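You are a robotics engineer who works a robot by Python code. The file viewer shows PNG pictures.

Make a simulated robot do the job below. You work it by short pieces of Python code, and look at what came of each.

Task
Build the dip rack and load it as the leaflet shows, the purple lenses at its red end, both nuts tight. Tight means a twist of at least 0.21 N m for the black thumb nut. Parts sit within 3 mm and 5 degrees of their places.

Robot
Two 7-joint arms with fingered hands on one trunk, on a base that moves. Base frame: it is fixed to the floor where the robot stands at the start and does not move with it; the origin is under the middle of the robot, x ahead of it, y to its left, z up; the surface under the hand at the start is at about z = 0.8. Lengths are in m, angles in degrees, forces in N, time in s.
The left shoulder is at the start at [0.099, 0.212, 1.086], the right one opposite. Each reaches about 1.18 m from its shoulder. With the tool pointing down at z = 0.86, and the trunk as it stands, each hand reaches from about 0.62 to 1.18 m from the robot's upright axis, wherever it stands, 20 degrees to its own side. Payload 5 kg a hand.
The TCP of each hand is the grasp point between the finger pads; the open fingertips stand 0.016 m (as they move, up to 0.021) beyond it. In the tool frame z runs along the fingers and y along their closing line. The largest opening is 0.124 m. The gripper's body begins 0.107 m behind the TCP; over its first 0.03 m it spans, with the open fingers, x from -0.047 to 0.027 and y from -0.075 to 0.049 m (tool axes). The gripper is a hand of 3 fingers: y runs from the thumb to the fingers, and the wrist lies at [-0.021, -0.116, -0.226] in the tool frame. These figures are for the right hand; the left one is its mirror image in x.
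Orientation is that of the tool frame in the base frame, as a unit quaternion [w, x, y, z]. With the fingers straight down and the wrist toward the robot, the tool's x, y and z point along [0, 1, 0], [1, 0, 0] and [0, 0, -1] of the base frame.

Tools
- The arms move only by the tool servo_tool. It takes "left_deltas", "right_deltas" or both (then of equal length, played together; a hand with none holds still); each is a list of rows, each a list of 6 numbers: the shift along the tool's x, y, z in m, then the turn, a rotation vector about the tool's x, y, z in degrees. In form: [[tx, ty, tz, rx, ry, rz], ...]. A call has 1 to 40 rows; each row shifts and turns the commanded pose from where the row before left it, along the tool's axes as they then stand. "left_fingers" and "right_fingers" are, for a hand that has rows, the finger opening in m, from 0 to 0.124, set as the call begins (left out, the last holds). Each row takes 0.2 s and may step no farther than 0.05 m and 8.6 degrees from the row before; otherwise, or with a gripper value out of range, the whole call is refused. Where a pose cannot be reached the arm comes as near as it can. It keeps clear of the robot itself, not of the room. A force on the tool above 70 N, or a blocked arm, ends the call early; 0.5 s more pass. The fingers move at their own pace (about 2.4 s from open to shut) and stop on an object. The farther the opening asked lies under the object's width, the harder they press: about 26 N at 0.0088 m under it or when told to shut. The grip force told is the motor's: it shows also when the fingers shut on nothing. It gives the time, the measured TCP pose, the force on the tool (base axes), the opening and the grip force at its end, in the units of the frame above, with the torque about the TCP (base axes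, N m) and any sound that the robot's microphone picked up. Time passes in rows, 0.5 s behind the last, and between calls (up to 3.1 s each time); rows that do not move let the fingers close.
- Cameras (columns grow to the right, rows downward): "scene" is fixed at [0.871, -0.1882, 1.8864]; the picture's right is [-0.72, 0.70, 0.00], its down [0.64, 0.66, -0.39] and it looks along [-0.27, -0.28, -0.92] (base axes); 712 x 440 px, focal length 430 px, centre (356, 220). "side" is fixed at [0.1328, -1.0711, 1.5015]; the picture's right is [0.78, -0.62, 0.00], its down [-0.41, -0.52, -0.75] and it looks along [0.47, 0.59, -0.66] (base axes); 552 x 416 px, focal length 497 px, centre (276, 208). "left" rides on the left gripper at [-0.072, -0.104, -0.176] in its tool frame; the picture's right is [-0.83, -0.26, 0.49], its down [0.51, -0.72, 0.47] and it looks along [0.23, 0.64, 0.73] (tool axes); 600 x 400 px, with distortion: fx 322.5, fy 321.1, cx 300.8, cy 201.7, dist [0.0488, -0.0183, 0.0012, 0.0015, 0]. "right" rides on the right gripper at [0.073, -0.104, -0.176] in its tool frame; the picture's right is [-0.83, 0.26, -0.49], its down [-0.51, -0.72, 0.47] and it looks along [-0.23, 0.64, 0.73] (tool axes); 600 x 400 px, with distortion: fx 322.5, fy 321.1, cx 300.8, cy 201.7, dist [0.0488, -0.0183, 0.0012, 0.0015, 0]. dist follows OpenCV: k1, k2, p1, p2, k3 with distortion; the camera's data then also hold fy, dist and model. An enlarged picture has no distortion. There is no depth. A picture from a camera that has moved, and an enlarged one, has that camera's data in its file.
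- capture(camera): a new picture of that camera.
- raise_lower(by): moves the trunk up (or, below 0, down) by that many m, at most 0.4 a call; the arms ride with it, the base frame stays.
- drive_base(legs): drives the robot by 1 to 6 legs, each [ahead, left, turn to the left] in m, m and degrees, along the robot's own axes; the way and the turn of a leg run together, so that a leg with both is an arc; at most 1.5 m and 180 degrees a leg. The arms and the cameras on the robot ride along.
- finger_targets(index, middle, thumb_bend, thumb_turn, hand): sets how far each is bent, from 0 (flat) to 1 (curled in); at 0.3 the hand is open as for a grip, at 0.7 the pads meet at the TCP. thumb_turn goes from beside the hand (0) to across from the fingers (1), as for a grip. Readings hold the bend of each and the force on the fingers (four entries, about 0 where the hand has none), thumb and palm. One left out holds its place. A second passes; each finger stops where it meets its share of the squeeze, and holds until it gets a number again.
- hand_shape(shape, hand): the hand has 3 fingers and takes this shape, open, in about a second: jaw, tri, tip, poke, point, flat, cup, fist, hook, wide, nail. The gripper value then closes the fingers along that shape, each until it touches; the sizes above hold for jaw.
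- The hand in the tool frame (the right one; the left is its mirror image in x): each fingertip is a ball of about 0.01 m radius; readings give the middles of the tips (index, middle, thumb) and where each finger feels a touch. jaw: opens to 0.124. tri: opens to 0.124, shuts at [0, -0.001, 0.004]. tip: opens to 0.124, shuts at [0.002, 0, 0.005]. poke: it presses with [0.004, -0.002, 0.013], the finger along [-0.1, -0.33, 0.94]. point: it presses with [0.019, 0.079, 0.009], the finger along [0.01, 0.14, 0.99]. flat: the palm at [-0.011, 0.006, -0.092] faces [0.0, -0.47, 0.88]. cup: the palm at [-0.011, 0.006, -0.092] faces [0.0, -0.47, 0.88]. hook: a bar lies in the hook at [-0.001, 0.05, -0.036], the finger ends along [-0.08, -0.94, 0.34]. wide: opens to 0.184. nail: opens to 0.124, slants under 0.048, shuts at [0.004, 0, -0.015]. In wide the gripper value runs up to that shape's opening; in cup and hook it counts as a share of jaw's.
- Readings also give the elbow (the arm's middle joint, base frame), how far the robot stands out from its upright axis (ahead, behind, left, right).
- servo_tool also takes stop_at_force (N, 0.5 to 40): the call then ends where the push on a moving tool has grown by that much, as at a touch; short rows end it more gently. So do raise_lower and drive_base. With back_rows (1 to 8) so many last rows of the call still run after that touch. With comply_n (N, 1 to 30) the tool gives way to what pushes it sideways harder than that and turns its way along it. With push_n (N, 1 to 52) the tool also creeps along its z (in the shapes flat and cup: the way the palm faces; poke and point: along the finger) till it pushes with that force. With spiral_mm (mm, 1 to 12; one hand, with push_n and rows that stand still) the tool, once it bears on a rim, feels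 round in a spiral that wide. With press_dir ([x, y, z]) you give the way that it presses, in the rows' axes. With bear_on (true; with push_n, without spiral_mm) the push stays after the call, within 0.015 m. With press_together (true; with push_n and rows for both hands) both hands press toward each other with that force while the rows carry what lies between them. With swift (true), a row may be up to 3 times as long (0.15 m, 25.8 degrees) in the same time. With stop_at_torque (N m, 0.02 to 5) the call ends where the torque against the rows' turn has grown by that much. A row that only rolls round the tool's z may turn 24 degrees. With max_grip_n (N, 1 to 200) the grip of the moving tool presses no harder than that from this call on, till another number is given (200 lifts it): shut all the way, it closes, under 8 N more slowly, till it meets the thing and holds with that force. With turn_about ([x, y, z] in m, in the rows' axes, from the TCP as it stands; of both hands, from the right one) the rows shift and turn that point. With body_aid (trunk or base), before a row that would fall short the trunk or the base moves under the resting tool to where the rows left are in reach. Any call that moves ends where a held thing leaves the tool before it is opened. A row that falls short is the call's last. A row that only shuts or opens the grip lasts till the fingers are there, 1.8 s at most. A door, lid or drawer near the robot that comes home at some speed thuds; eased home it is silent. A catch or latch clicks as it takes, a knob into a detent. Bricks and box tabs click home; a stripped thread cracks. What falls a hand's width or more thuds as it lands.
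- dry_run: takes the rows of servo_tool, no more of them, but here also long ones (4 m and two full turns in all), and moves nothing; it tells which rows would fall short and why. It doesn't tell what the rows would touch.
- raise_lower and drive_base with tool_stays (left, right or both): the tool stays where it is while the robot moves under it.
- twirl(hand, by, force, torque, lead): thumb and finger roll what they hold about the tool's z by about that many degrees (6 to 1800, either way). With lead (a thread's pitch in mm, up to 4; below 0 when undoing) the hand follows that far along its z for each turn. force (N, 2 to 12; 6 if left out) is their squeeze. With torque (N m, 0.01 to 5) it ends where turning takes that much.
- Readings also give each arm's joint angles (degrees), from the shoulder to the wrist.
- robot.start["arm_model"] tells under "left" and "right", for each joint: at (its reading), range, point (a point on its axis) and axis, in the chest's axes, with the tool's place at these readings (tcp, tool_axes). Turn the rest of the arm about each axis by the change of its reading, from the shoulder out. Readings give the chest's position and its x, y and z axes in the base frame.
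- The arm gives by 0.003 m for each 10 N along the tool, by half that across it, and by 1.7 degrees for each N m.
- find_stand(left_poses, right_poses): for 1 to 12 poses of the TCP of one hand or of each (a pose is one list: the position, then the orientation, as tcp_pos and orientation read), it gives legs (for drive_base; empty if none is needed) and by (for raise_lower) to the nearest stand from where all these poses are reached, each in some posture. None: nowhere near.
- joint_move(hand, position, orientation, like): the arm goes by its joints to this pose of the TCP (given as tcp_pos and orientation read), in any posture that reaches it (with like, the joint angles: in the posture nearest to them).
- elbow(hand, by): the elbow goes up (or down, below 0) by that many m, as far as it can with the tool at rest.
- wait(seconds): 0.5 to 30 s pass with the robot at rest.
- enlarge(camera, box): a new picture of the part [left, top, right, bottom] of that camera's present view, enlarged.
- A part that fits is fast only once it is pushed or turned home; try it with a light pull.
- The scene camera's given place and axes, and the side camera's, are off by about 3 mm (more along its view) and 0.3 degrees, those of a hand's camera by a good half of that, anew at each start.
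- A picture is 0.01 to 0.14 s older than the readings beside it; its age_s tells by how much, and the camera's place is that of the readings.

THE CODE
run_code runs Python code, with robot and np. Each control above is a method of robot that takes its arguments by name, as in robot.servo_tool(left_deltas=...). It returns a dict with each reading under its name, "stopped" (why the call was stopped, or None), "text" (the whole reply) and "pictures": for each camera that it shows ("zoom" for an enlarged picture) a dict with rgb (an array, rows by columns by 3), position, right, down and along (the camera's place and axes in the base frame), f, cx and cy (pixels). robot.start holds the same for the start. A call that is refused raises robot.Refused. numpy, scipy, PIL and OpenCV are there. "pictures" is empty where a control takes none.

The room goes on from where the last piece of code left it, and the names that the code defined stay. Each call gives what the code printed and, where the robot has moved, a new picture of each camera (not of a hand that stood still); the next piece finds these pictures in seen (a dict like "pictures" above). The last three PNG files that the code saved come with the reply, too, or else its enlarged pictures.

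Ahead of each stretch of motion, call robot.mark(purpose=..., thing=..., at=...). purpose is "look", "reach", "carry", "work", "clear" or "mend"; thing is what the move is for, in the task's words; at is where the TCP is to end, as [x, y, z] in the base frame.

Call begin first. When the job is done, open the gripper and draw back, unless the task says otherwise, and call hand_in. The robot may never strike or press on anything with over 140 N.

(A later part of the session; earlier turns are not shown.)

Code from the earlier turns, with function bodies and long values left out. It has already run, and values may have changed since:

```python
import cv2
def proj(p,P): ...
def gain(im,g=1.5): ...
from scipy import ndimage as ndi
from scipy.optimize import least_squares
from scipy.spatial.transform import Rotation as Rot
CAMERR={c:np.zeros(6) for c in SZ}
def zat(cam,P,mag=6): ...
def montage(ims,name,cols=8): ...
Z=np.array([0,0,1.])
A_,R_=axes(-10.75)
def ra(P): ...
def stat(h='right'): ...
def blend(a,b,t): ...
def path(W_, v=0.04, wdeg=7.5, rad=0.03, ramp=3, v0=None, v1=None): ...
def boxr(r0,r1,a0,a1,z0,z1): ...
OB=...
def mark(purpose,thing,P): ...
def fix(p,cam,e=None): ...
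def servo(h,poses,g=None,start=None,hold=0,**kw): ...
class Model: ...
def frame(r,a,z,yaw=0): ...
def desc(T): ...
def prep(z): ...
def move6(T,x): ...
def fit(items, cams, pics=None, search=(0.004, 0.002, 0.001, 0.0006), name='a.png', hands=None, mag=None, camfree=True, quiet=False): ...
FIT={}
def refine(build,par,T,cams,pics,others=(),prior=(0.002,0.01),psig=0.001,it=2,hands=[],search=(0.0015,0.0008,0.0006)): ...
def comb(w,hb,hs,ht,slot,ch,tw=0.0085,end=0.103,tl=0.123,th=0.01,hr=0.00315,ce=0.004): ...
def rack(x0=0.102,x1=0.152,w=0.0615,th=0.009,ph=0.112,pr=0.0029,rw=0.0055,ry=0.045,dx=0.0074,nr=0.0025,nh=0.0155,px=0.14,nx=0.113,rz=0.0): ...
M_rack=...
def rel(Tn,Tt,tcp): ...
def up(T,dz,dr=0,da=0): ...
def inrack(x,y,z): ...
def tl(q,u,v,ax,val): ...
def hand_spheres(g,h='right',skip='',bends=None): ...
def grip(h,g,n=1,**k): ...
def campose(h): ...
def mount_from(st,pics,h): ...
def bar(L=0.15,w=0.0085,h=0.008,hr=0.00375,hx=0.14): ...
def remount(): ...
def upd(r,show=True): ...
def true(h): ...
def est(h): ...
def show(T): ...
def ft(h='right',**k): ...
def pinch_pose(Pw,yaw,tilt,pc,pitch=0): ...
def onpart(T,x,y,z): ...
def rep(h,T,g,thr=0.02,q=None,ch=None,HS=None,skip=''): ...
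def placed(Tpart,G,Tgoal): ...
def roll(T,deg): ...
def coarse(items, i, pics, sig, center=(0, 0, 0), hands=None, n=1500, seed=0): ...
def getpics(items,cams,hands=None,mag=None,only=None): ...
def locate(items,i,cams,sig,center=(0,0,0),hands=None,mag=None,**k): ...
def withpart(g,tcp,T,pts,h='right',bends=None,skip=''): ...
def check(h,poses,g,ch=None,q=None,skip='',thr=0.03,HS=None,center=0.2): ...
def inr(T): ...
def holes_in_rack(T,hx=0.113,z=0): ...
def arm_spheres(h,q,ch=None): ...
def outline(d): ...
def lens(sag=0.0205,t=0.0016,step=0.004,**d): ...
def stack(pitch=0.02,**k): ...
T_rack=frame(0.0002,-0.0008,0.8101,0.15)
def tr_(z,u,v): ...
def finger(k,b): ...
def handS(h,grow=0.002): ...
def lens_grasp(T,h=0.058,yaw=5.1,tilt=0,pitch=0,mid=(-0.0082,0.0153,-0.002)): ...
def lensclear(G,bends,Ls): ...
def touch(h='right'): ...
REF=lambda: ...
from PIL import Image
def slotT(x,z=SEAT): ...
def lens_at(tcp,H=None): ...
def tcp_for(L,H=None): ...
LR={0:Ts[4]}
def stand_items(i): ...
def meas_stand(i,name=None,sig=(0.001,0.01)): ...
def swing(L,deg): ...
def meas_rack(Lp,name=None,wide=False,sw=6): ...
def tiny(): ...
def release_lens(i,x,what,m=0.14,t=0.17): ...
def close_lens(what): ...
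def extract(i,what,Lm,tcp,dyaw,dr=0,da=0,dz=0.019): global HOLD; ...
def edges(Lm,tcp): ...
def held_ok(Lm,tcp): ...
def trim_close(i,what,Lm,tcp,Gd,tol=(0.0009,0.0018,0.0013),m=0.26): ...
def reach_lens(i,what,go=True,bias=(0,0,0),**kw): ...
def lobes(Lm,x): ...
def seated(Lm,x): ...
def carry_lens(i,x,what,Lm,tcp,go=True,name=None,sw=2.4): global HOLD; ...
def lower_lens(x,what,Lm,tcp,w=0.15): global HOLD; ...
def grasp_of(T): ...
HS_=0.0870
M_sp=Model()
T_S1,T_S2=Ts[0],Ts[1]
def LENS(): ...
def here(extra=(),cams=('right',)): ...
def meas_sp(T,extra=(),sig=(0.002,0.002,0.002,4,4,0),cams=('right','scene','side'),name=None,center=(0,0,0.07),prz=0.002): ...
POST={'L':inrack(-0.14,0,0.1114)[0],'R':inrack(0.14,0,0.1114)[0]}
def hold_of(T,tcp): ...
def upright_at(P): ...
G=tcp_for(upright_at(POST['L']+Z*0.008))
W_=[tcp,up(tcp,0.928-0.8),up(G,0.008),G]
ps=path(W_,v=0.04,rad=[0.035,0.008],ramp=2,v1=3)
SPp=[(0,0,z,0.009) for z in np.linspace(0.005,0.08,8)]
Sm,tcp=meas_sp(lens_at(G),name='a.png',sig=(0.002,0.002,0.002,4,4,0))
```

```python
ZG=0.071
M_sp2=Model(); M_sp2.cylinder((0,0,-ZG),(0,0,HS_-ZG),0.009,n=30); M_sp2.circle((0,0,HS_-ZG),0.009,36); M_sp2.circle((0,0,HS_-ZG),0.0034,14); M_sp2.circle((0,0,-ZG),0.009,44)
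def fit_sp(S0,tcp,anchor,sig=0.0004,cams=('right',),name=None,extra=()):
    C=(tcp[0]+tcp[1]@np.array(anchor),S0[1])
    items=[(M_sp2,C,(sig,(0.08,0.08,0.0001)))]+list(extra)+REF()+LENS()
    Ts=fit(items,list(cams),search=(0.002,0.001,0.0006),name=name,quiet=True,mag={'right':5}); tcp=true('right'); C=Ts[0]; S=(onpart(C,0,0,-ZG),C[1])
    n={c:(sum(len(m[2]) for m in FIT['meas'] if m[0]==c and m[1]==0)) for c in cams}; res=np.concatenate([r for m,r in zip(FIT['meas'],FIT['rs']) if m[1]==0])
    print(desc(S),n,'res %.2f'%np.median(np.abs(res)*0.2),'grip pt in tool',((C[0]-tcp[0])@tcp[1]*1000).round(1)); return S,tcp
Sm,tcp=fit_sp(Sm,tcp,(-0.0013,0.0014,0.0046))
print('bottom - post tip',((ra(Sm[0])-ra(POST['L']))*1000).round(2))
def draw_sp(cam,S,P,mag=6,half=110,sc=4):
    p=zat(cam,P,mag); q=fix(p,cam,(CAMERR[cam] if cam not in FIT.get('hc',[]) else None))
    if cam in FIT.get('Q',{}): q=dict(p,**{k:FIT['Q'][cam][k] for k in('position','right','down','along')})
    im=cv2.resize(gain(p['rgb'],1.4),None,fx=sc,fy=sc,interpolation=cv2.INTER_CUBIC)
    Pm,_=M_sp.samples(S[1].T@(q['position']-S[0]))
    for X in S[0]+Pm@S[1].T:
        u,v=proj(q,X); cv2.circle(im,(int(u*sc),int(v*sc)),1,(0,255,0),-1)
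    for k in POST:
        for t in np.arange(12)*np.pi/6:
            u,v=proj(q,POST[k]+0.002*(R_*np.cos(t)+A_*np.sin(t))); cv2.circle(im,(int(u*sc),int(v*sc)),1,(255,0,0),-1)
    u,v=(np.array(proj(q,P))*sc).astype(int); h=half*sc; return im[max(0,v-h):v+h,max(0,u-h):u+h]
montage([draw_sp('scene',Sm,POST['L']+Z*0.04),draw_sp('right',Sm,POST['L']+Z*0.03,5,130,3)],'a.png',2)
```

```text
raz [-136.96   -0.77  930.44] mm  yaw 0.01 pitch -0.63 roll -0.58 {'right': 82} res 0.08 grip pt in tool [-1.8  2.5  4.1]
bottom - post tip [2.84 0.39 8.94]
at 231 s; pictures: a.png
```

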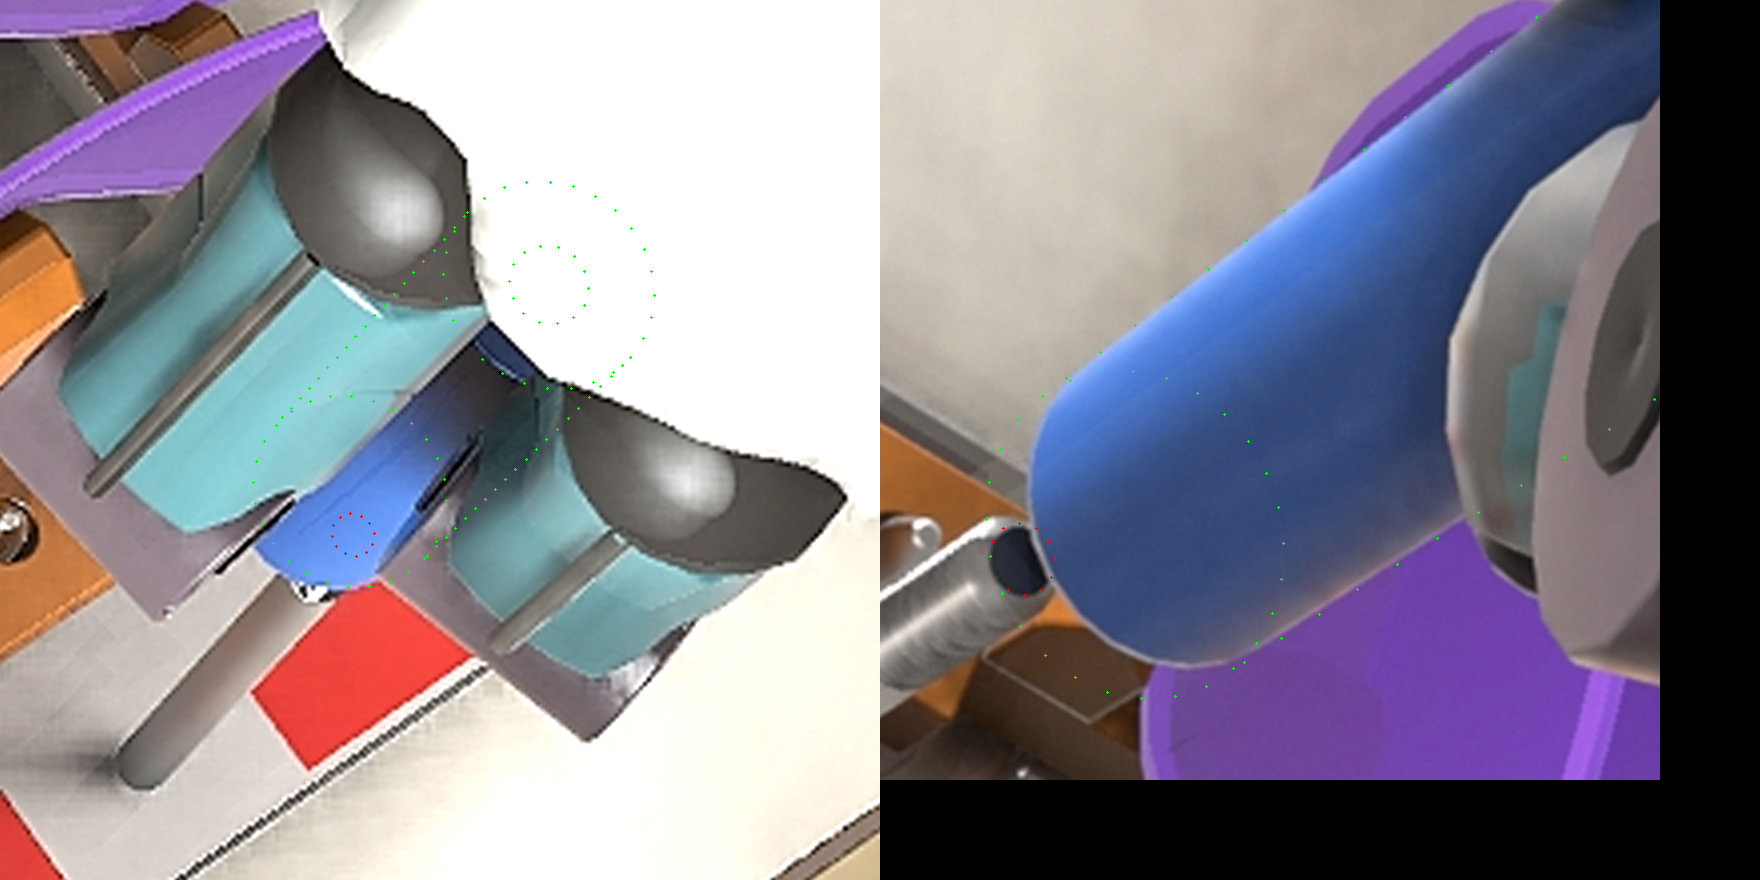

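```python
def blue_rays(cam,P,mag):
    p=zat(cam,P,mag); q=dict(p,**{k:FIT['Q'][cam][k] for k in('position','right','down','along')}) if cam in FIT.get('Q',{}) else fix(p,cam)
    I=ndi.gaussian_filter(p['rgb'].astype(float),(0.7,0.7,0)); r_,g_,b_=I[...,0],I[...,1],I[...,2]
    m=(b_>1.45*r_+3)&(b_>1.25*g_)&(g_>1.12*r_); m=ndi.binary_opening(m,iterations=1); m=ndi.binary_fill_holes(m)
    cs,_=cv2.findContours(m.astype(np.uint8),cv2.RETR_EXTERNAL,cv2.CHAIN_APPROX_NONE); pts=[]
    ms=ndi.gaussian_filter(m.astype(float),2.5); gy,gx=np.gradient(ms); lg=np.log(I+20)
    for c in cs:
        if len(c)<30: continue
        for u,v in c[::3,0]:
            if min(u,v,m.shape[1]-1-u,m.shape[0]-1-v)<8: continue
            n=-np.array([gx[v,u],gy[v,u]]); n/=np.linalg.norm(n)+1e-9; ss=np.arange(-3,7.1,0.5)
            pr=np.stack([ndi.map_coordinates(lg[...,k],[v+n[1]*ss,u+n[0]*ss],order=1) for k in range(3)],1); g=np.linalg.norm(np.gradient(pr,axis=0),axis=1); j=g.argmax()
            w=np.clip(g-0.6*g[j],0,None)*(np.abs(ss-ss[j])<2.1); s=(w*ss).sum()/w.sum(); pts.append((u+n[0]*s+0.5,v+n[1]*s+0.5))
    pts=np.array(pts).reshape(-1,2); D=q['along']+np.outer((pts[:,0]-q['cx'])/q['f'],q['right'])+np.outer((pts[:,1]-q['cy'])/q['f'],q['down']); D/=np.linalg.norm(D,axis=1)[:,None]
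    return q,pts,D
def ray_sdf(o,D,C,ax,z0=-ZG,z1=HS_-ZG,R=0.009):
    t0=(C-o)@D.T; t=t0[:,None]+np.linspace(-0.09,0.09,361)[None]; X=o+D[:,None]*t[...,None]-C; h=X@ax; rad=np.linalg.norm(X-h[...,None]*ax,axis=2)-R; dz=np.maximum(z0-h,h-z1)
    sd=np.minimum(np.maximum(rad,dz),0)+np.hypot(np.maximum(rad,0),np.maximum(dz,0)); return sd.min(1)
def fit_blue(S0,tcp,anchor,sig=(0.0008,0.0008,0.0006),cams=(('right',4),('scene',6),('side',6)),name='a.png'):
    A0=tcp[0]+tcp[1]@np.array(anchor); ax0=S0[1][:,2]; data=[blue_rays(c,A0-Z*0.035,m) for c,m in cams]
    def st(x): ax=ax0+R_*x[3]+A_*x[4]; return A0+R_*x[0]+A_*x[1]+Z*x[2],ax/np.linalg.norm(ax)
    x=np.zeros(5)
    for thr in (0.004,0.002,0.001,0.0006):
        keep=[np.abs(ray_sdf(q['position'],D,*st(x)))<thr if len(D) else np.zeros(0,bool) for q,_,D in data]
        def f(x):
            r=np.concatenate([ray_sdf(q['position'],D[k],*st(x))/0.0003 for (q,_,D),k in zip(data,keep) if k.any()]); r=np.sign(r)*np.sqrt(np.log1p(r*r))*0.5
            return np.concatenate([r,x[:3]/np.array(sig),x[3:]/0.1])
        s=least_squares(f,x,x_scale=[0.001]*3+[0.01]*2,diff_step=None,jac='3-point',max_nfev=20); x=s.x
    C,ax=st(x); Rr=Rot.align_vectors([ax],[Z])[0].as_matrix()@frame(0,0,0,0)[1]; S=(C-ax*ZG,Rr); ims=[]
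    cov=np.linalg.inv(s.jac.T@s.jac); J=np.array([[1,0,0,-ZG,0],[0,1,0,0,-ZG],[0,0,1,0,0]]); sdb=np.sqrt(np.diag(J@cov@J.T))
    for (q,pts,D),k in zip(data,keep):
        im=cv2.resize(gain(q['rgb'],1.4),None,fx=2,fy=2,interpolation=cv2.INTER_CUBIC)
        for (u,v),kk in zip(pts,k): cv2.circle(im,(int(u*2),int(v*2)),1,(0,255,0) if kk else (255,0,0),-1)
        u,v=(np.array(proj(q,C-ax*0.035))*2).astype(int); ims.append(im[max(0,v-300):v+300,max(0,u-330):u+330])
    if name: montage(ims,name,3)
    print(desc(S),'n',[int(k.sum()) for k in keep],'sd bottom',(sdb*1000).round(2),'grip pt in tool',((C-tcp[0])@tcp[1]*1000).round(1)); return S
tcp=here(cams=('right','scene'))
Sm=fit_blue(lens_at(G),tcp,(-0.0013,0.0014,0.0046))
print('bottom - post tip',((ra(Sm[0])-ra(POST['L']))*1000).round(2))
```

```text
true raz [-139.4   -2.5 1005.2] ang [ 4.22 -4.26 -2.04] read raz [-139.3   -2.5 1006.5] ang [ 4.09 -4.25 -1.94]
raz [-135.5     2.02  930.63] mm  yaw -0.01 pitch -1.66 roll 1.00 n [118, 9, 0] sd bottom [0.18 0.28 0.44] grip pt in tool [-2.   2.9  3.9]
bottom - post tip [4.3  3.18 9.13]
at 231 s; pictures: a.png
```

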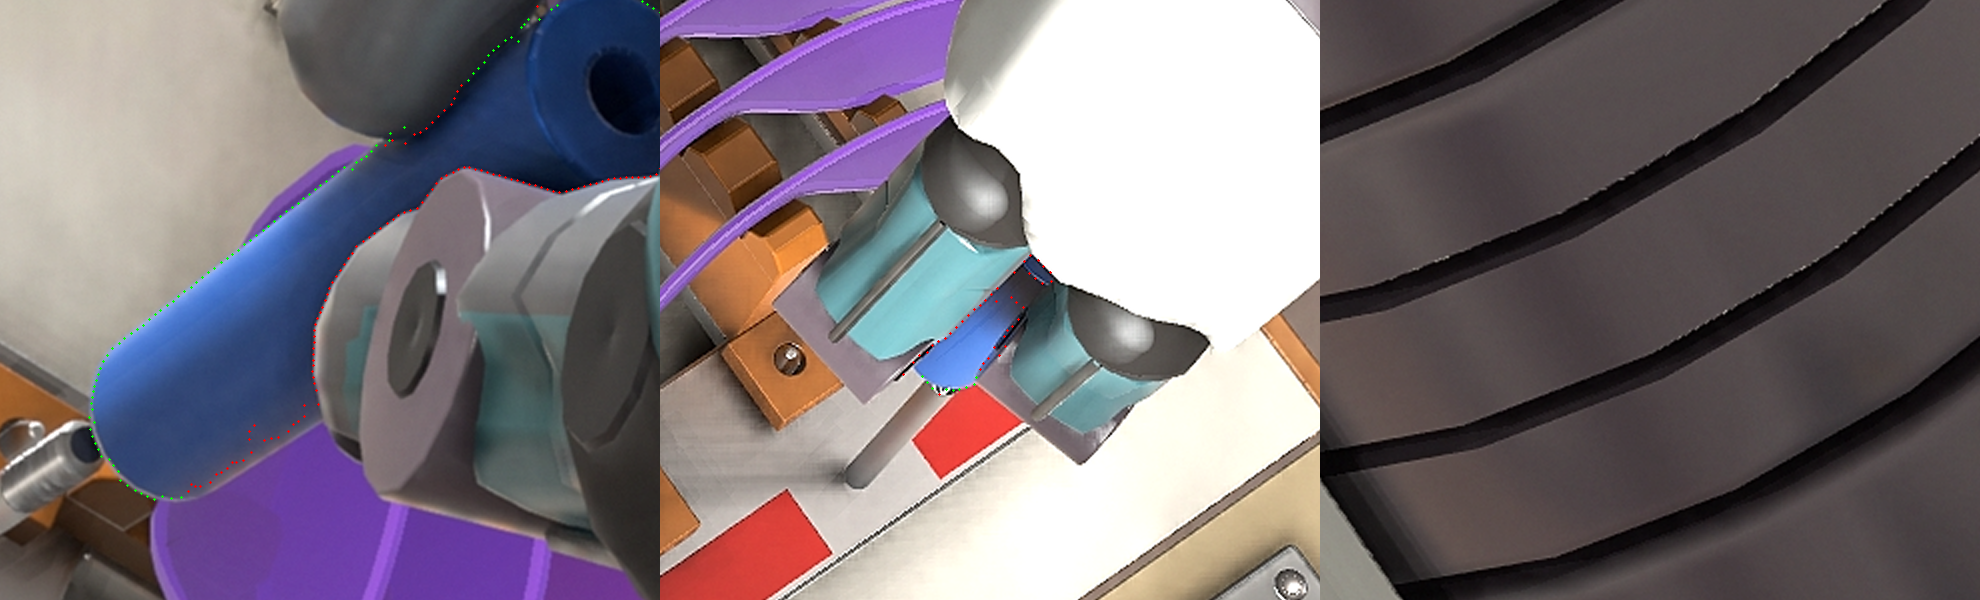

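```python
HOLD=hold_of(Sm,tcp); HOLD=(HOLD[0]+np.array([0.00015,-0.0002,-0.0005]),HOLD[1])
G=tcp_for(upright_at(POST['L']+Z*0.003))
servo('right',[blend(tcp,G,0.6),G],start=tcp); stat(); touch()
tcp=here(cams=('right','scene'))
anc=(lens_at(tcp)[0]+lens_at(tcp)[1][:,2]*ZG-tcp[0])@tcp[1]
Sm=fit_blue(lens_at(tcp),tcp,anc,sig=(0.0008,0.0008,0.0003))
print('bottom - post tip',((ra(Sm[0])-ra(POST['L']))*1000).round(2),'by hold',((ra(lens_at(tcp)[0])-ra(POST['L']))*1000).round(2))
```

```text
t 231.6 stopped: None | right joints allow a turn about the tool's z of: [90.0, -210.0]
right raz [-0.141  -0.0045  0.9998] ang [ 4.03 -3.36 -0.53] F [-0.4 -0.2 -0.5] M [-0.02, -0.01, 0.04] gap 0.0044 grip 10.1 
   q [146.9, 8.6, -94.6, 104.6, 69.2, -85.5, 93.8] bend [0.69, 0.68, 0.68, 1.0] ff [6.3, 5.3, 0.0, 0.0, 9.4, 0.0] 
   tips [[0.0128, 0.0088, 0.0048], [-0.0135, 0.0136, 0.0038], [0.0005, -0.0141, 0.004]] tri
   touch [[0.0072, 0.0054, 0.0043], [-0.0071, 0.0077, 0.0044], [-0.0002, -0.0054, 0.0039]] mean None
true raz [-141.2   -3.6  998.8] ang [ 4.09 -3.32 -0.55] read raz [-141.    -4.5  999.8] ang [ 4.03 -3.36 -0.53]
raz [-139.25   -0.65  924.49] mm  yaw 0.00 pitch -0.06 roll -0.10 n [117, 10, 0] sd bottom [0.15 0.18 0.25] grip pt in tool [-2.   2.7  3.5]
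bottom - post tip [0.55 0.51 2.99] by hold [0.58 0.51 3.  ]
at 232 s; pictures: scene, right, side, a.png
```

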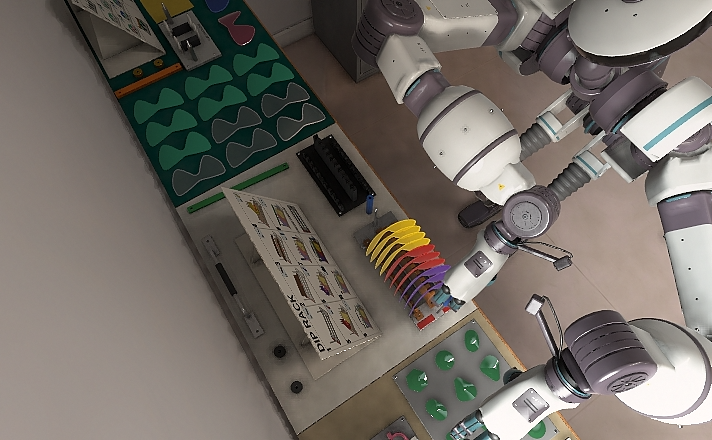

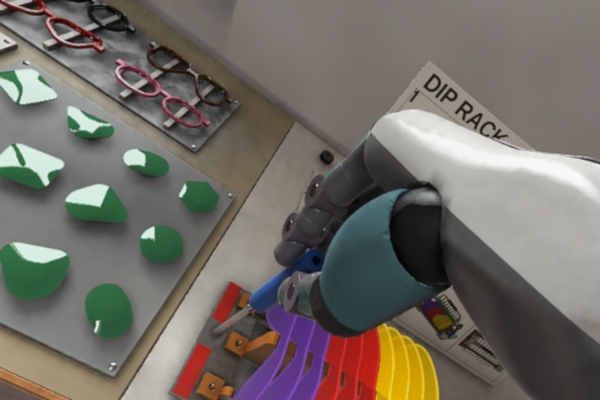

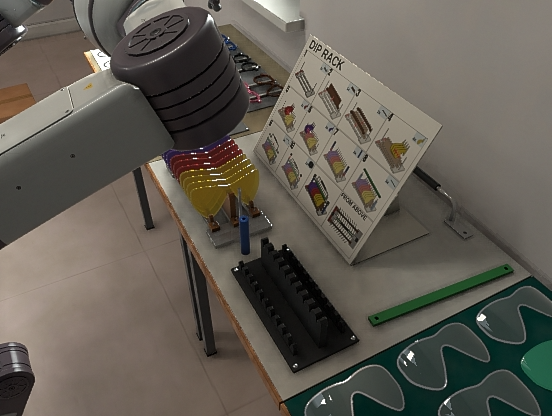

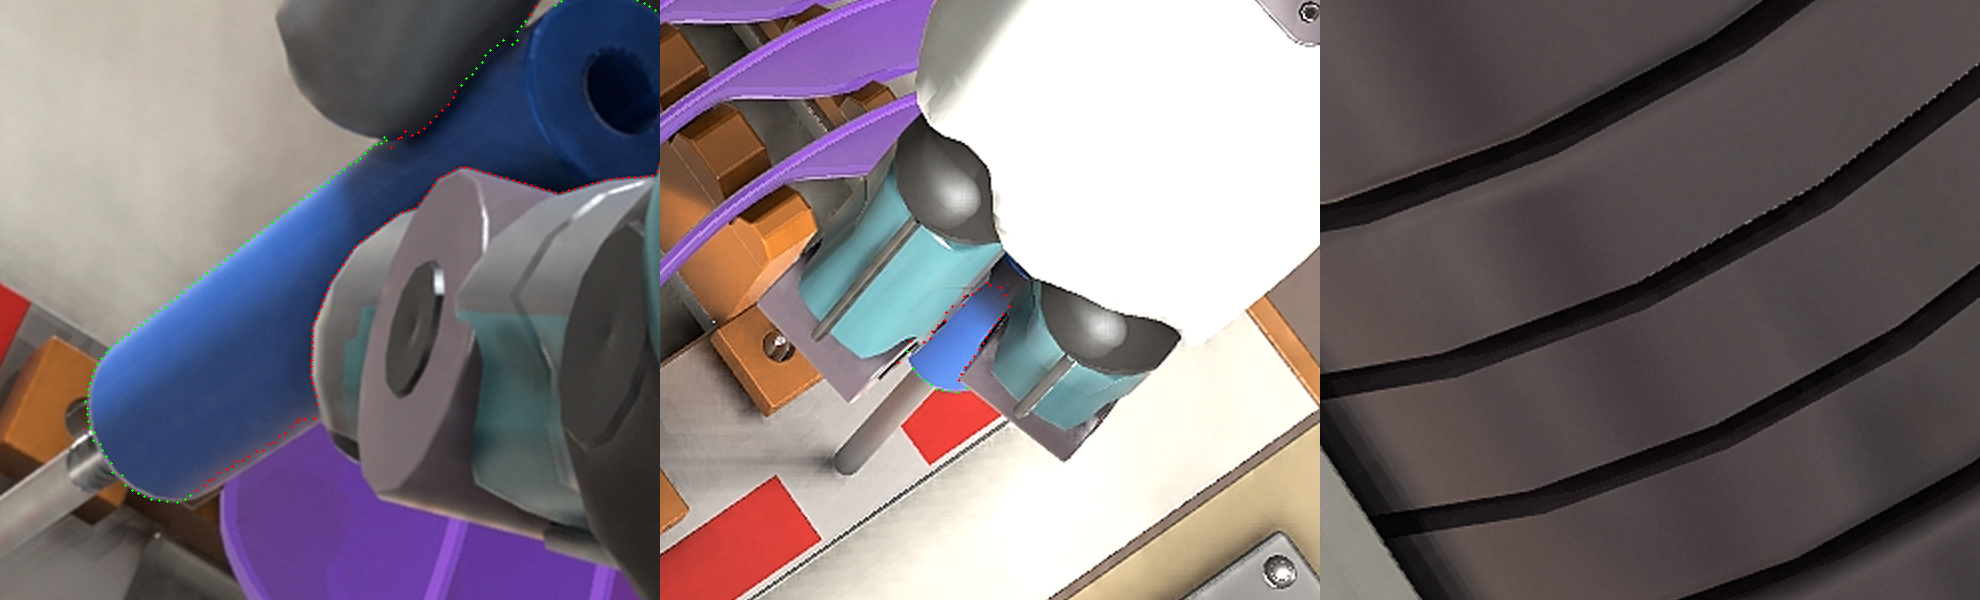

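```python
HOLD=hold_of(Sm,tcp)
def sp_down(k,tcp):
    G0=tcp_for(upright_at(POST[k]+Z*0.002)); G=tcp_for(upright_at(POST[k]-Z*0.1119))
    ps=[G0]+[blend(G0,G,t) for t in np.linspace(0,1,24)[1:]]
    OB2=OB.pop('post'+k); check('right',ps,0.012,center=0); OB['post'+k]=OB2
    r=servo('right',ps,start=tcp,stop_at_force=4); stat(); touch()
    print('foot above base',((lens_at(est('right'))[0]-T_rack[0])[2]*1000).round(1))
sp_down('L',tcp); tiny()
```

```text
24 rows; ik err 0.0000 margin (23, 0, array([147.,   9., -95., 105.,  69., -85.,  94.])) end [ 140.    8. -102.  107.   60.  -82.  100.] {'tall': (15, 'm', 23), 'lenses': (4, 'm', 22)}
t 232.9 stopped: stopped in row 4 (right hand): the force on the tool changed by as much as was asked; the commanded pose now lies on the row's line, as far along as the tool got | right joints allow a turn about the tool's z of: [90.0, -210.0] ; stopped in row 4 (right hand): the force on the tool changed by as much as was asked; the commanded pose now lies on the row's line, as far along as the tool got
right raz [-0.1424 -0.0043  0.9952] ang [ 4.03 -3.36 -0.53] F [-0.7  0.2 -0.1] M [-0.01, 0.03, 0.03] gap 0.0046 grip 10.0 
   q [146.5, 8.5, -94.7, 104.8, 68.8, -85.6, 94.1] bend [0.69, 0.68, 0.68, 1.0] ff [6.9, 5.6, 0.1, 0.0, 9.9, 0.1] 
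   tips [[0.0128, 0.0103, 0.0056], [-0.0129, 0.0129, 0.0032], [0.0005, -0.0141, 0.004]] tri
   touch [[0.0067, 0.0064, 0.0044], [-0.0078, 0.0069, 0.0036], [-0.0005, -0.006, 0.0038]] mean None
foot above base 111.0
at 233 s; pictures: scene, right, side, t.png
```

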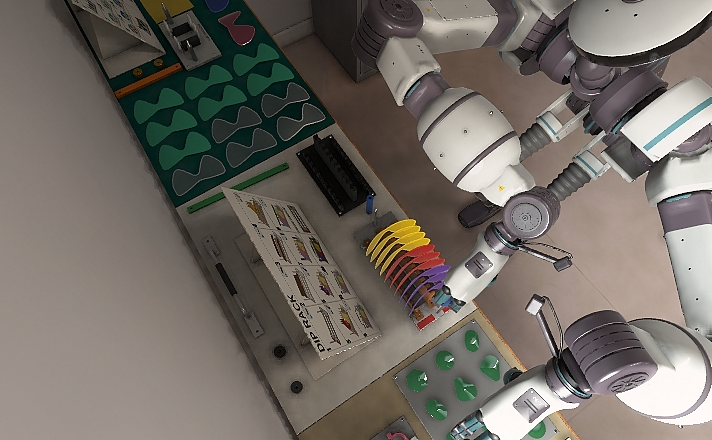

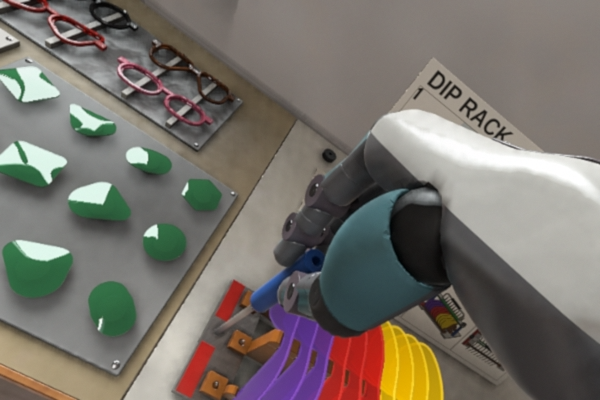

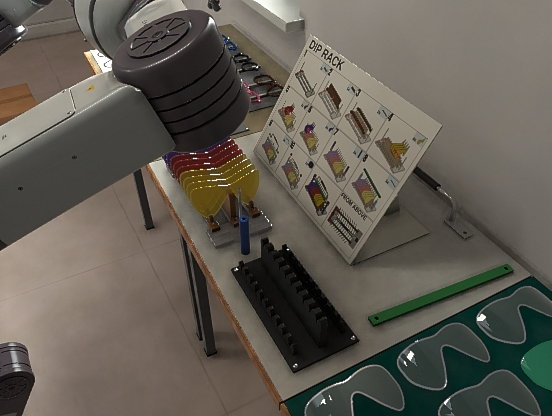

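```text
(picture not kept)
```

```python
tcp=here(cams=('right','scene'))
anc=(lens_at(tcp)[0]+lens_at(tcp)[1][:,2]*ZG-tcp[0])@tcp[1]
Sm2=fit_blue(lens_at(tcp),tcp,anc,sig=(0.0008,0.0008,0.0008),name=None)
print('bottom - post tip',((ra(Sm2[0])-ra(POST['L']))*1000).round(2),'by hold',((ra(lens_at(tcp)[0])-ra(POST['L']))*1000).round(2))
def draw_sp(cam,S,P,mag=6,half=110,sc=4):
    p=zat(cam,P,mag); q=dict(p,**{k:FIT['Q'][cam][k] for k in('position','right','down','along')}) if cam in FIT.get('Q',{}) else fix(p,cam)
    im=cv2.resize(gain(p['rgb'],1.4),None,fx=sc,fy=sc,interpolation=cv2.INTER_CUBIC)
    for M,T,col in ((M_sp,S,(0,255,0)),(M_rack,T_rack,(255,0,0))):
        Pm,_=M.samples(T[1].T@(q['position']-T[0]))
        for X in T[0]+Pm@T[1].T:
            u,v=proj(q,X); cv2.circle(im,(int(u*sc),int(v*sc)),2,col,-1)
    u,v=(np.array(proj(q,P))*sc).astype(int); h=half*sc; return im[max(0,v-h):v+h,max(0,u-h):u+h]
montage([draw_sp('scene',Sm2,POST['L']-Z*0.02,6,100,4),draw_sp('right',Sm2,POST['L']-Z*0.01,6,190,2)],'a.png',2)
```

```text
true raz [-142.5   -5.   994.8] ang [ 4.07 -3.23 -0.46] read raz [-142.4   -4.3  995.2] ang [ 4.03 -3.36 -0.53]
raz [-140.35   -1.53  920.43] mm  yaw -0.00 pitch -0.12 roll 0.21 n [118, 10, 0] sd bottom [0.17 0.22 0.42] grip pt in tool [-2.2  2.9  3.5]
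bottom - post tip [-0.55 -0.37 -1.07] by hold [-0.86 -1.06 -1.01]
at 233 s; pictures: a.png
```

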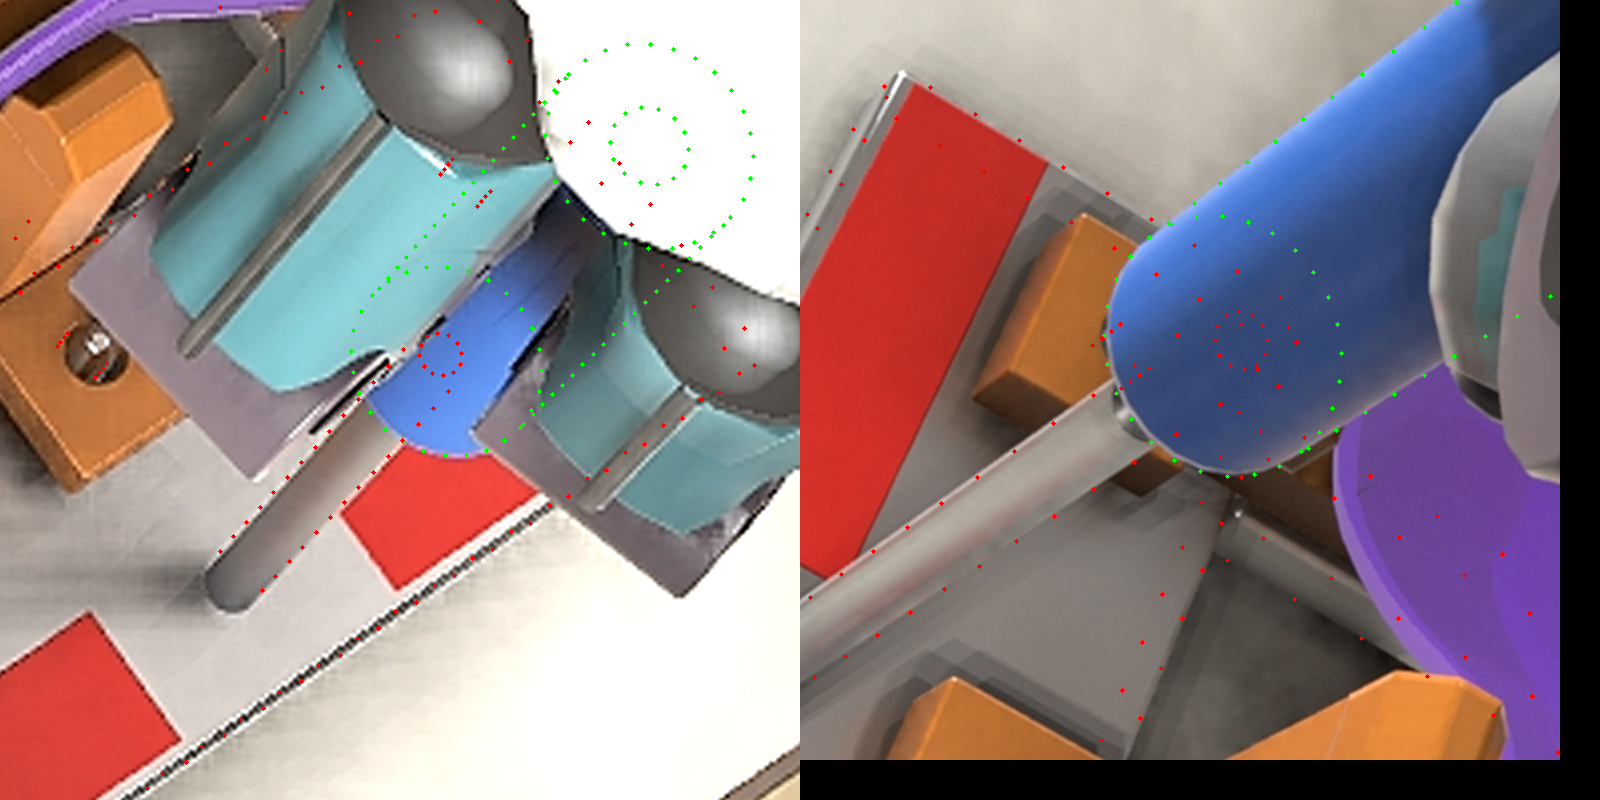

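```python
HOLD=hold_of(blend(Sm2,lens_at(tcp),0.5),tcp)
G0=up(tcp_for(upright_at(POST['L']-Z*0.0008)),0,0.0002,0.0004); G=tcp_for(upright_at(POST['L']-Z*0.1119))
print(show(tcp),show(G0))
ps=[G0,up(G0,-0.002)]+[blend(up(G0,-0.002),G,t) for t in np.linspace(0,1,23)[1:]]
r=servo('right',ps,start=tcp,stop_at_force=5); stat(); touch()
print('foot above base',((lens_at(est('right'))[0]-T_rack[0])[2]*1000).round(1)); tiny()
```

```text
raz [-142.5   -5.   994.8] ang [ 4.07 -3.23 -0.46] raz [-141.5   -3.9  995. ] ang [ 4.07 -3.23 -0.41]
t 234.8 stopped: stopped in row 7 (right hand): the force on the tool changed by as much as was asked; the commanded pose now lies on the row's line, as far along as the tool got | right joints allow a turn about the tool's z of: [100.0, -230.0] ; stopped in row 7 (right hand): the force on the tool changed by as much as was asked; the commanded pose now lies on the row's line, as far along as the tool got
right raz [-0.1414 -0.0051  0.9787] ang [ 4.03 -3.36 -0.53] F [-0.1  0.1  1.9] M [0.01, -0.05, 0.03] gap 0.0045 grip 9.8 
   q [145.2, 8.7, -95.2, 105.4, 67.3, -85.5, 94.7] bend [0.69, 0.68, 0.68, 1.0] ff [7.3, 6.0, 0.0, 0.1, 10.5, 0.0] 
   tips [[0.0128, 0.0103, 0.0056], [-0.0133, 0.0135, 0.0037], [0.0005, -0.0141, 0.004]] tri
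   touch [[0.0067, 0.0062, 0.0044], [-0.0075, 0.0077, 0.0041], [0.0003, -0.0059, 0.0039]] mean None
foot above base 94.4
at 235 s; pictures: scene, right, side, t.png
```

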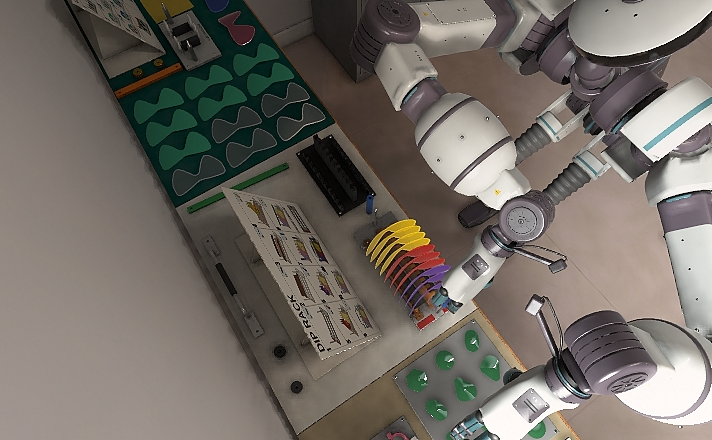

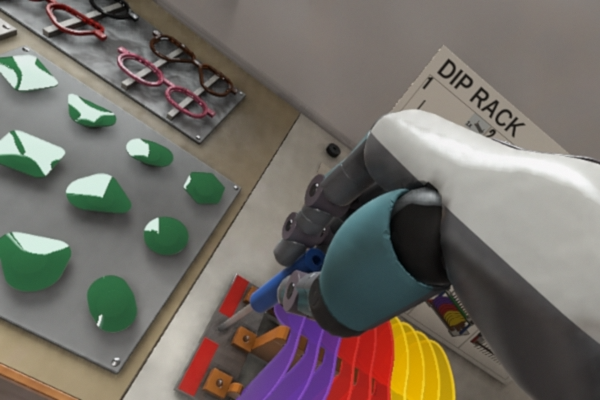

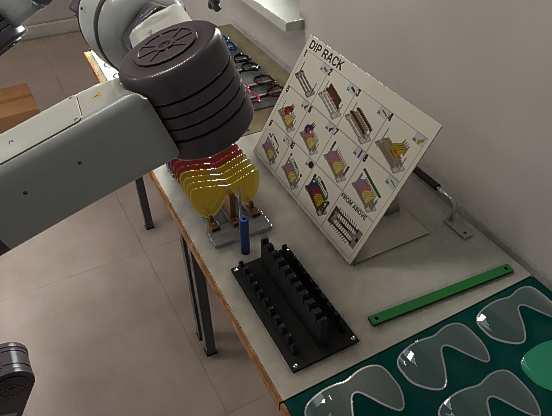

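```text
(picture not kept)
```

```python
tcp=here(cams=('right','scene'))
anc=(lens_at(tcp)[0]+lens_at(tcp)[1][:,2]*ZG-tcp[0])@tcp[1]
Sm2=fit_blue(lens_at(tcp),tcp,anc,sig=(0.0006,0.0006,0.0005),name=None)
print('bottom - post tip',((ra(Sm2[0])-ra(POST['L']))*1000).round(2),'by hold',((ra(lens_at(tcp)[0])-ra(POST['L']))*1000).round(2))
montage([draw_sp('scene',Sm2,POST['L']-Z*0.02,6,100,4),draw_sp('right',Sm2,POST['L']-Z*0.03,6,190,2)],'a.png',2)
p=zat('side',POST['R']-Z*0.015,6); u,v=np.array(proj(fix(p,'side'),POST['R']-Z*0.015)).astype(int)
Image.fromarray(gain(p['rgb'],1.2)[max(0,v-70):v+70,max(0,u-50):u+50]).resize((600,840),Image.LANCZOS).save('b.png')
```

```text
true raz [-141.    -4.5  979.1] ang [ 4.08 -3.35 -0.43] read raz [-141.4   -5.1  978.7] ang [ 4.03 -3.36 -0.53]
raz [-139.15   -1.26  904.96] mm  yaw -0.00 pitch 0.02 roll -0.15 n [125, 8, 0] sd bottom [0.16 0.23 0.37] grip pt in tool [-2.1  3.1  3.3]
bottom - post tip [  0.65  -0.1  -16.54] by hold [  0.77  -0.05 -16.73]
at 235 s; pictures: a.png, b.png
```

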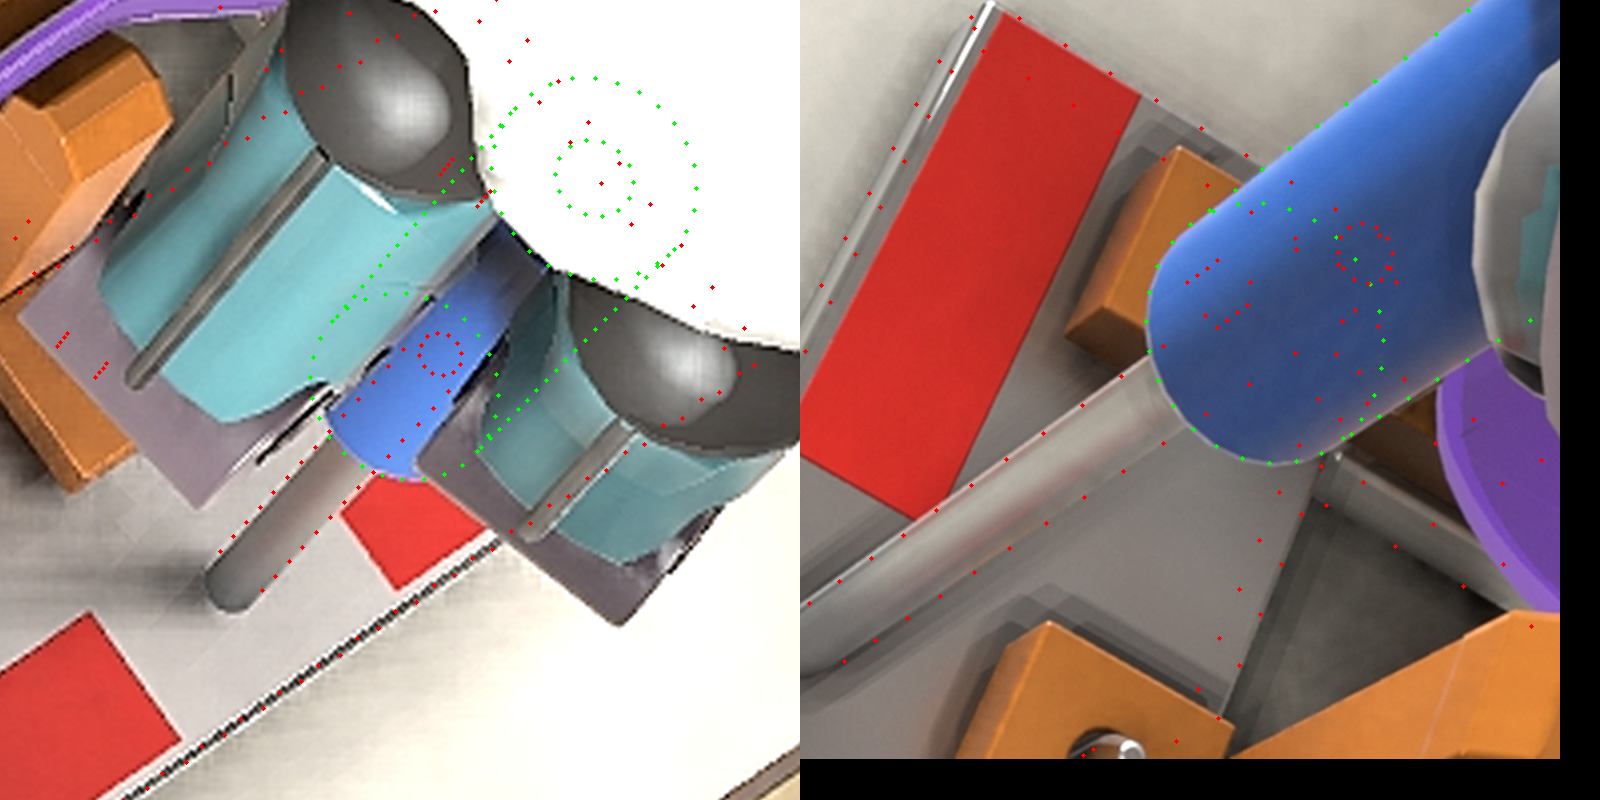

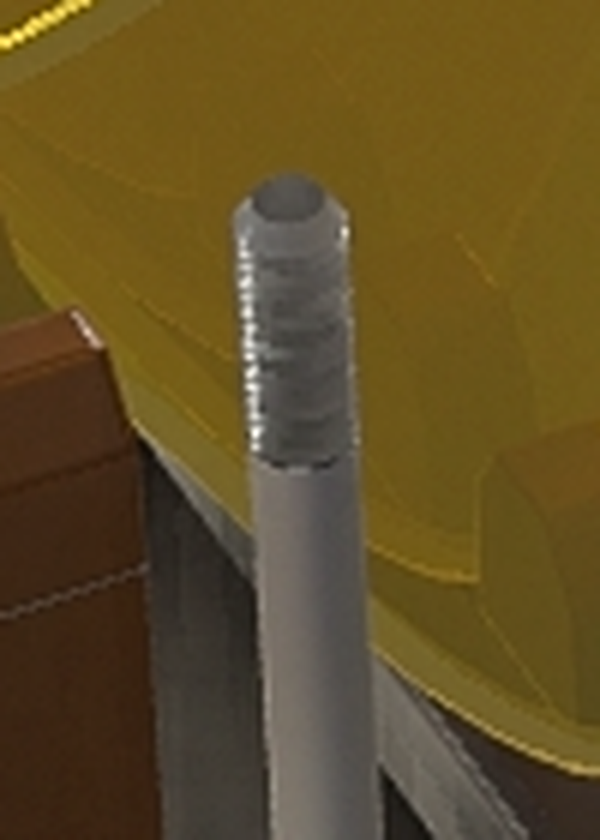

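```python
HOLD=hold_of(Sm2,tcp)
G0=up(tcp_for(upright_at(POST['L']-Z*0.0155)),0,-0.0001,0); G=tcp_for(upright_at(POST['L']-Z*0.1119))
print(show(tcp),show(G0))
ps=[G0,up(G0,-0.002)]+[blend(up(G0,-0.002),G,t) for t in np.linspace(0,1,20)[1:]]
r=servo('right',ps,start=tcp,stop_at_force=6); stat(); touch()
print('foot above base',((lens_at(est('right'))[0]-T_rack[0])[2]*1000).round(1)); tiny()
```

```text
raz [-141.    -4.5  979.1] ang [ 4.08 -3.35 -0.43] raz [-141.7   -4.6  980.1] ang [ 4.08 -3.49 -0.46]
t 239.5 stopped: None | right joints allow a turn about the tool's z of: [90.0, -240.0]
right raz [-0.1413 -0.0043  0.8836] ang [ 4.02 -3.58 -0.11] F [ 0.6 -0.5  2.9] M [0.0, -0.02, -0.02] gap 0.0051 grip 9.9 
   q [139.5, 7.9, -100.9, 107.2, 59.2, -82.5, 100.2] bend [0.69, 0.68, 0.68, 1.0] ff [6.7, 6.7, 0.0, 0.0, 10.4, 0.0] 
   tips [[0.0128, 0.0103, 0.0056], [-0.0133, 0.0135, 0.0037], [-0.0001, -0.0136, 0.0028]] tri
   touch [[0.0072, 0.0067, 0.0044], [-0.0085, 0.0076, 0.0044], [0.0002, -0.0059, 0.0041]] mean None
foot above base -0.6
at 239 s; pictures: scene, right, side, t.png
```

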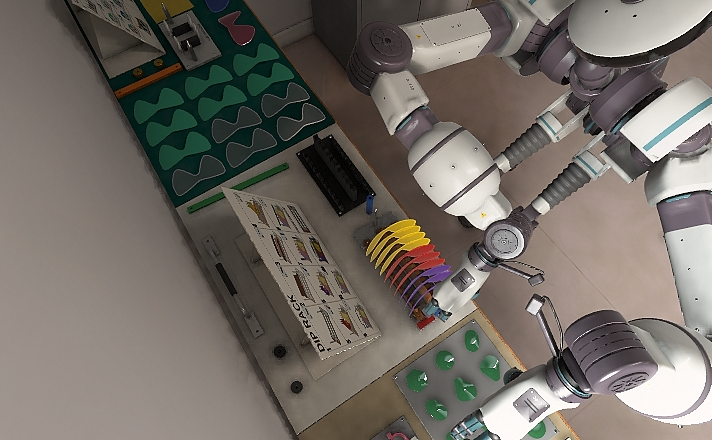

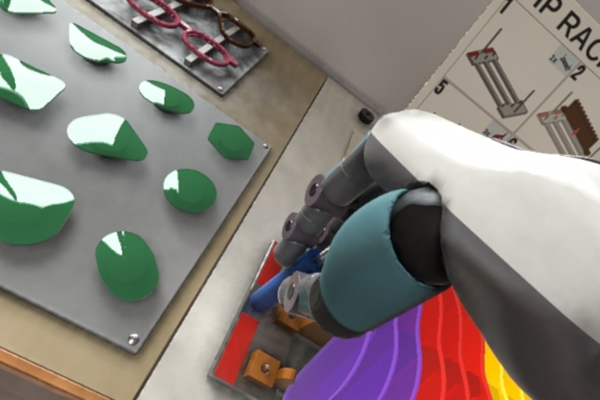

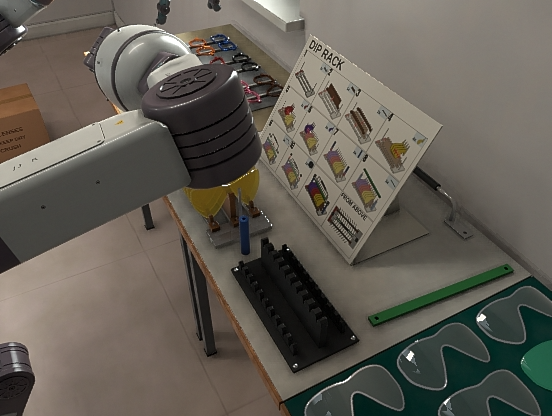

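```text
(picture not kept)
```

```python
tcp=here(cams=('right','scene'))
T_SL=upright_at(inrack(-0.14,0,0)[0])
b=0.7-0.4*0.032/0.124; print(lensclear(tcp,dict(i=b,m=b,t=b),{8:LR[8]}))
mark('clear','first blue spacer',up(tcp,0.075)[0]); grip('right',0.032); stat()
OB['spL']=boxr(-0.149,-0.131,-0.010,0.008,0.81,0.897)
G=pinch_pose(onpart(T_S2,0,0,HS_-0.017),4,-4.3,np.array([-0.001,0.002,0.004])); print(show(G))
W_=[tcp,up(tcp,0.966-tcp[0][2]),up(G,0.966-G[0][2]),G]
ps=path(W_,v=0.042,rad=0.022,ramp=2,v1=3)
check('right',ps,0.032,center=0)
mark('reach','second blue spacer',G[0]); servo('right',ps,start=tcp); stat()
pr=((0.002,0.002,0.0003),(0.003,0.003,0.0001))
items=[(M_sp,T_S2,pr),(M_sp,T_SL,(0.002,(0.01,0.01,0.0001)))]+REF()+LENS()
Ts=fit(items,['right','scene','side'],search=(0.002,0.001,0.0006),name=None,quiet=True); tcp=true('right')
print(desc(Ts[0]),'\nleft spacer',inr(Ts[1])); print('true',show(tcp),'want',show(G))
print('axis in tool',((onpart(Ts[0],0,0,ZG)-tcp[0])@tcp[1]*1000).round(1)); tiny()
```

```text
true raz [-141.6   -3.4  883.8] ang [ 4.19 -3.6   0.11] read raz [-141.3   -4.3  883.6] ang [ 4.02 -3.58 -0.11]
{}
t 241.0 stopped: None | right joints allow a turn about the tool's z of: [90.0, -240.0]
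right raz [-0.1413 -0.003   0.8819] ang [ 4.02 -3.58 -0.11] F [-0.4 -0.3  0.1] M [-0.01, 0.01, -0.03] gap 0.032 grip 0.0 
   q [139.5, 7.9, -101.0, 107.2, 59.2, -82.5, 100.2] bend [0.59, 0.6, 0.6, 1.0] ff [0.0, 0.0, 0.1, 0.0, 0.0, 0.0] 
   tips [[0.013, 0.026, 0.0057], [-0.013, 0.0262, 0.0053], [0.0005, -0.027, 0.0035]] tri
raz [184.1 -15.9 874.6] ang [ 4.  -4.3 -0. ]
14 rows; ik err 0.0000 margin (12, 11, array([ 142.,   51., -103.,  132.,   56.,  -75.,   83.])) end [ 140.   51. -104.  132.   52.  -74.   85.] {'postR': (21, 'i', 11), 'S2': (4, 'i', 12), 'tall': (25, 'm', 0), 'stand': (14, 'm', 13), 'lenses': (4, 'm', 0), 'postL': (11, 'i', 0), 'spL': (4, 'i', 0)}
t 244.3 stopped: None | right joints allow a turn about the tool's z of: [90.0, -240.0]
right raz [ 0.1835 -0.017   0.8755] ang [ 4.2  -4.49 -0.47] F [ 0.1 -0.2 -0.1] M [0.01, -0.03, 0.03] gap 0.0323 grip 0.1 
   q [139.1, 50.3, -104.2, 131.9, 51.6, -74.8, 85.0] bend [0.59, 0.6, 0.6, 1.0] ff [0.0, 0.0, 0.0, 0.1, 0.0, 0.0] 
   tips [[0.013, 0.026, 0.0057], [-0.013, 0.0262, 0.0053], [0.0005, -0.027, 0.0035]] tri
raz [185.05 -13.57 800.44] mm  yaw 0.00 pitch -0.01 roll -0.03 
left spacer rack xyz [-139.97    0.61   -0.23] yaw -0.15 pitch -0.05 roll -0.11
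true raz [183.2 -15.7 876.6] ang [ 4.17 -4.39 -0.57] want raz [184.1 -15.9 874.6] ang [ 4.  -4.3 -0. ]
axis in tool [-2.   1.6  5.3]
at 244 s; pictures: scene, right, side, t.png
```

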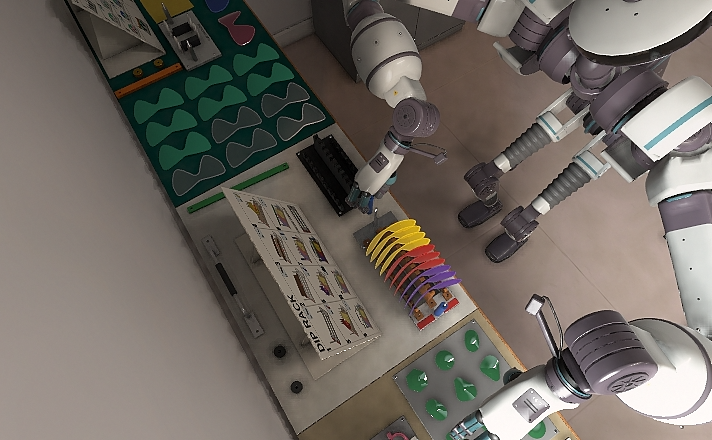

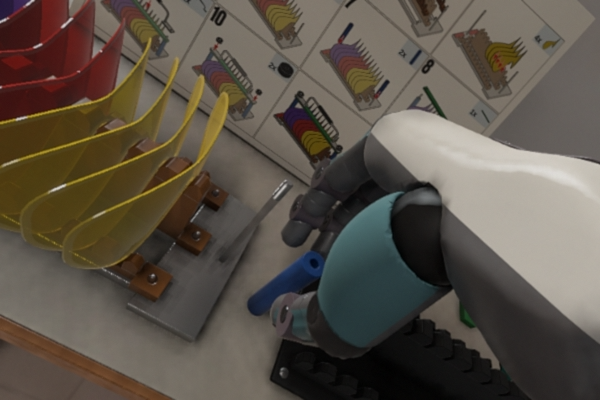

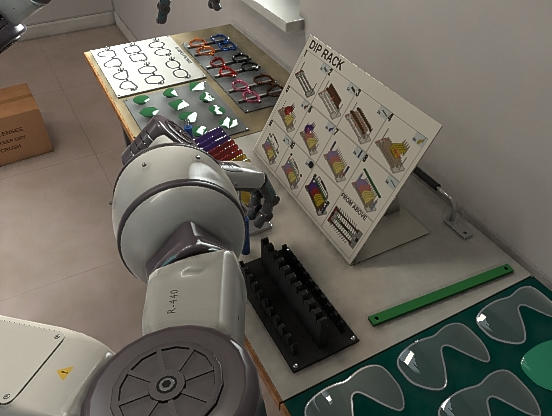

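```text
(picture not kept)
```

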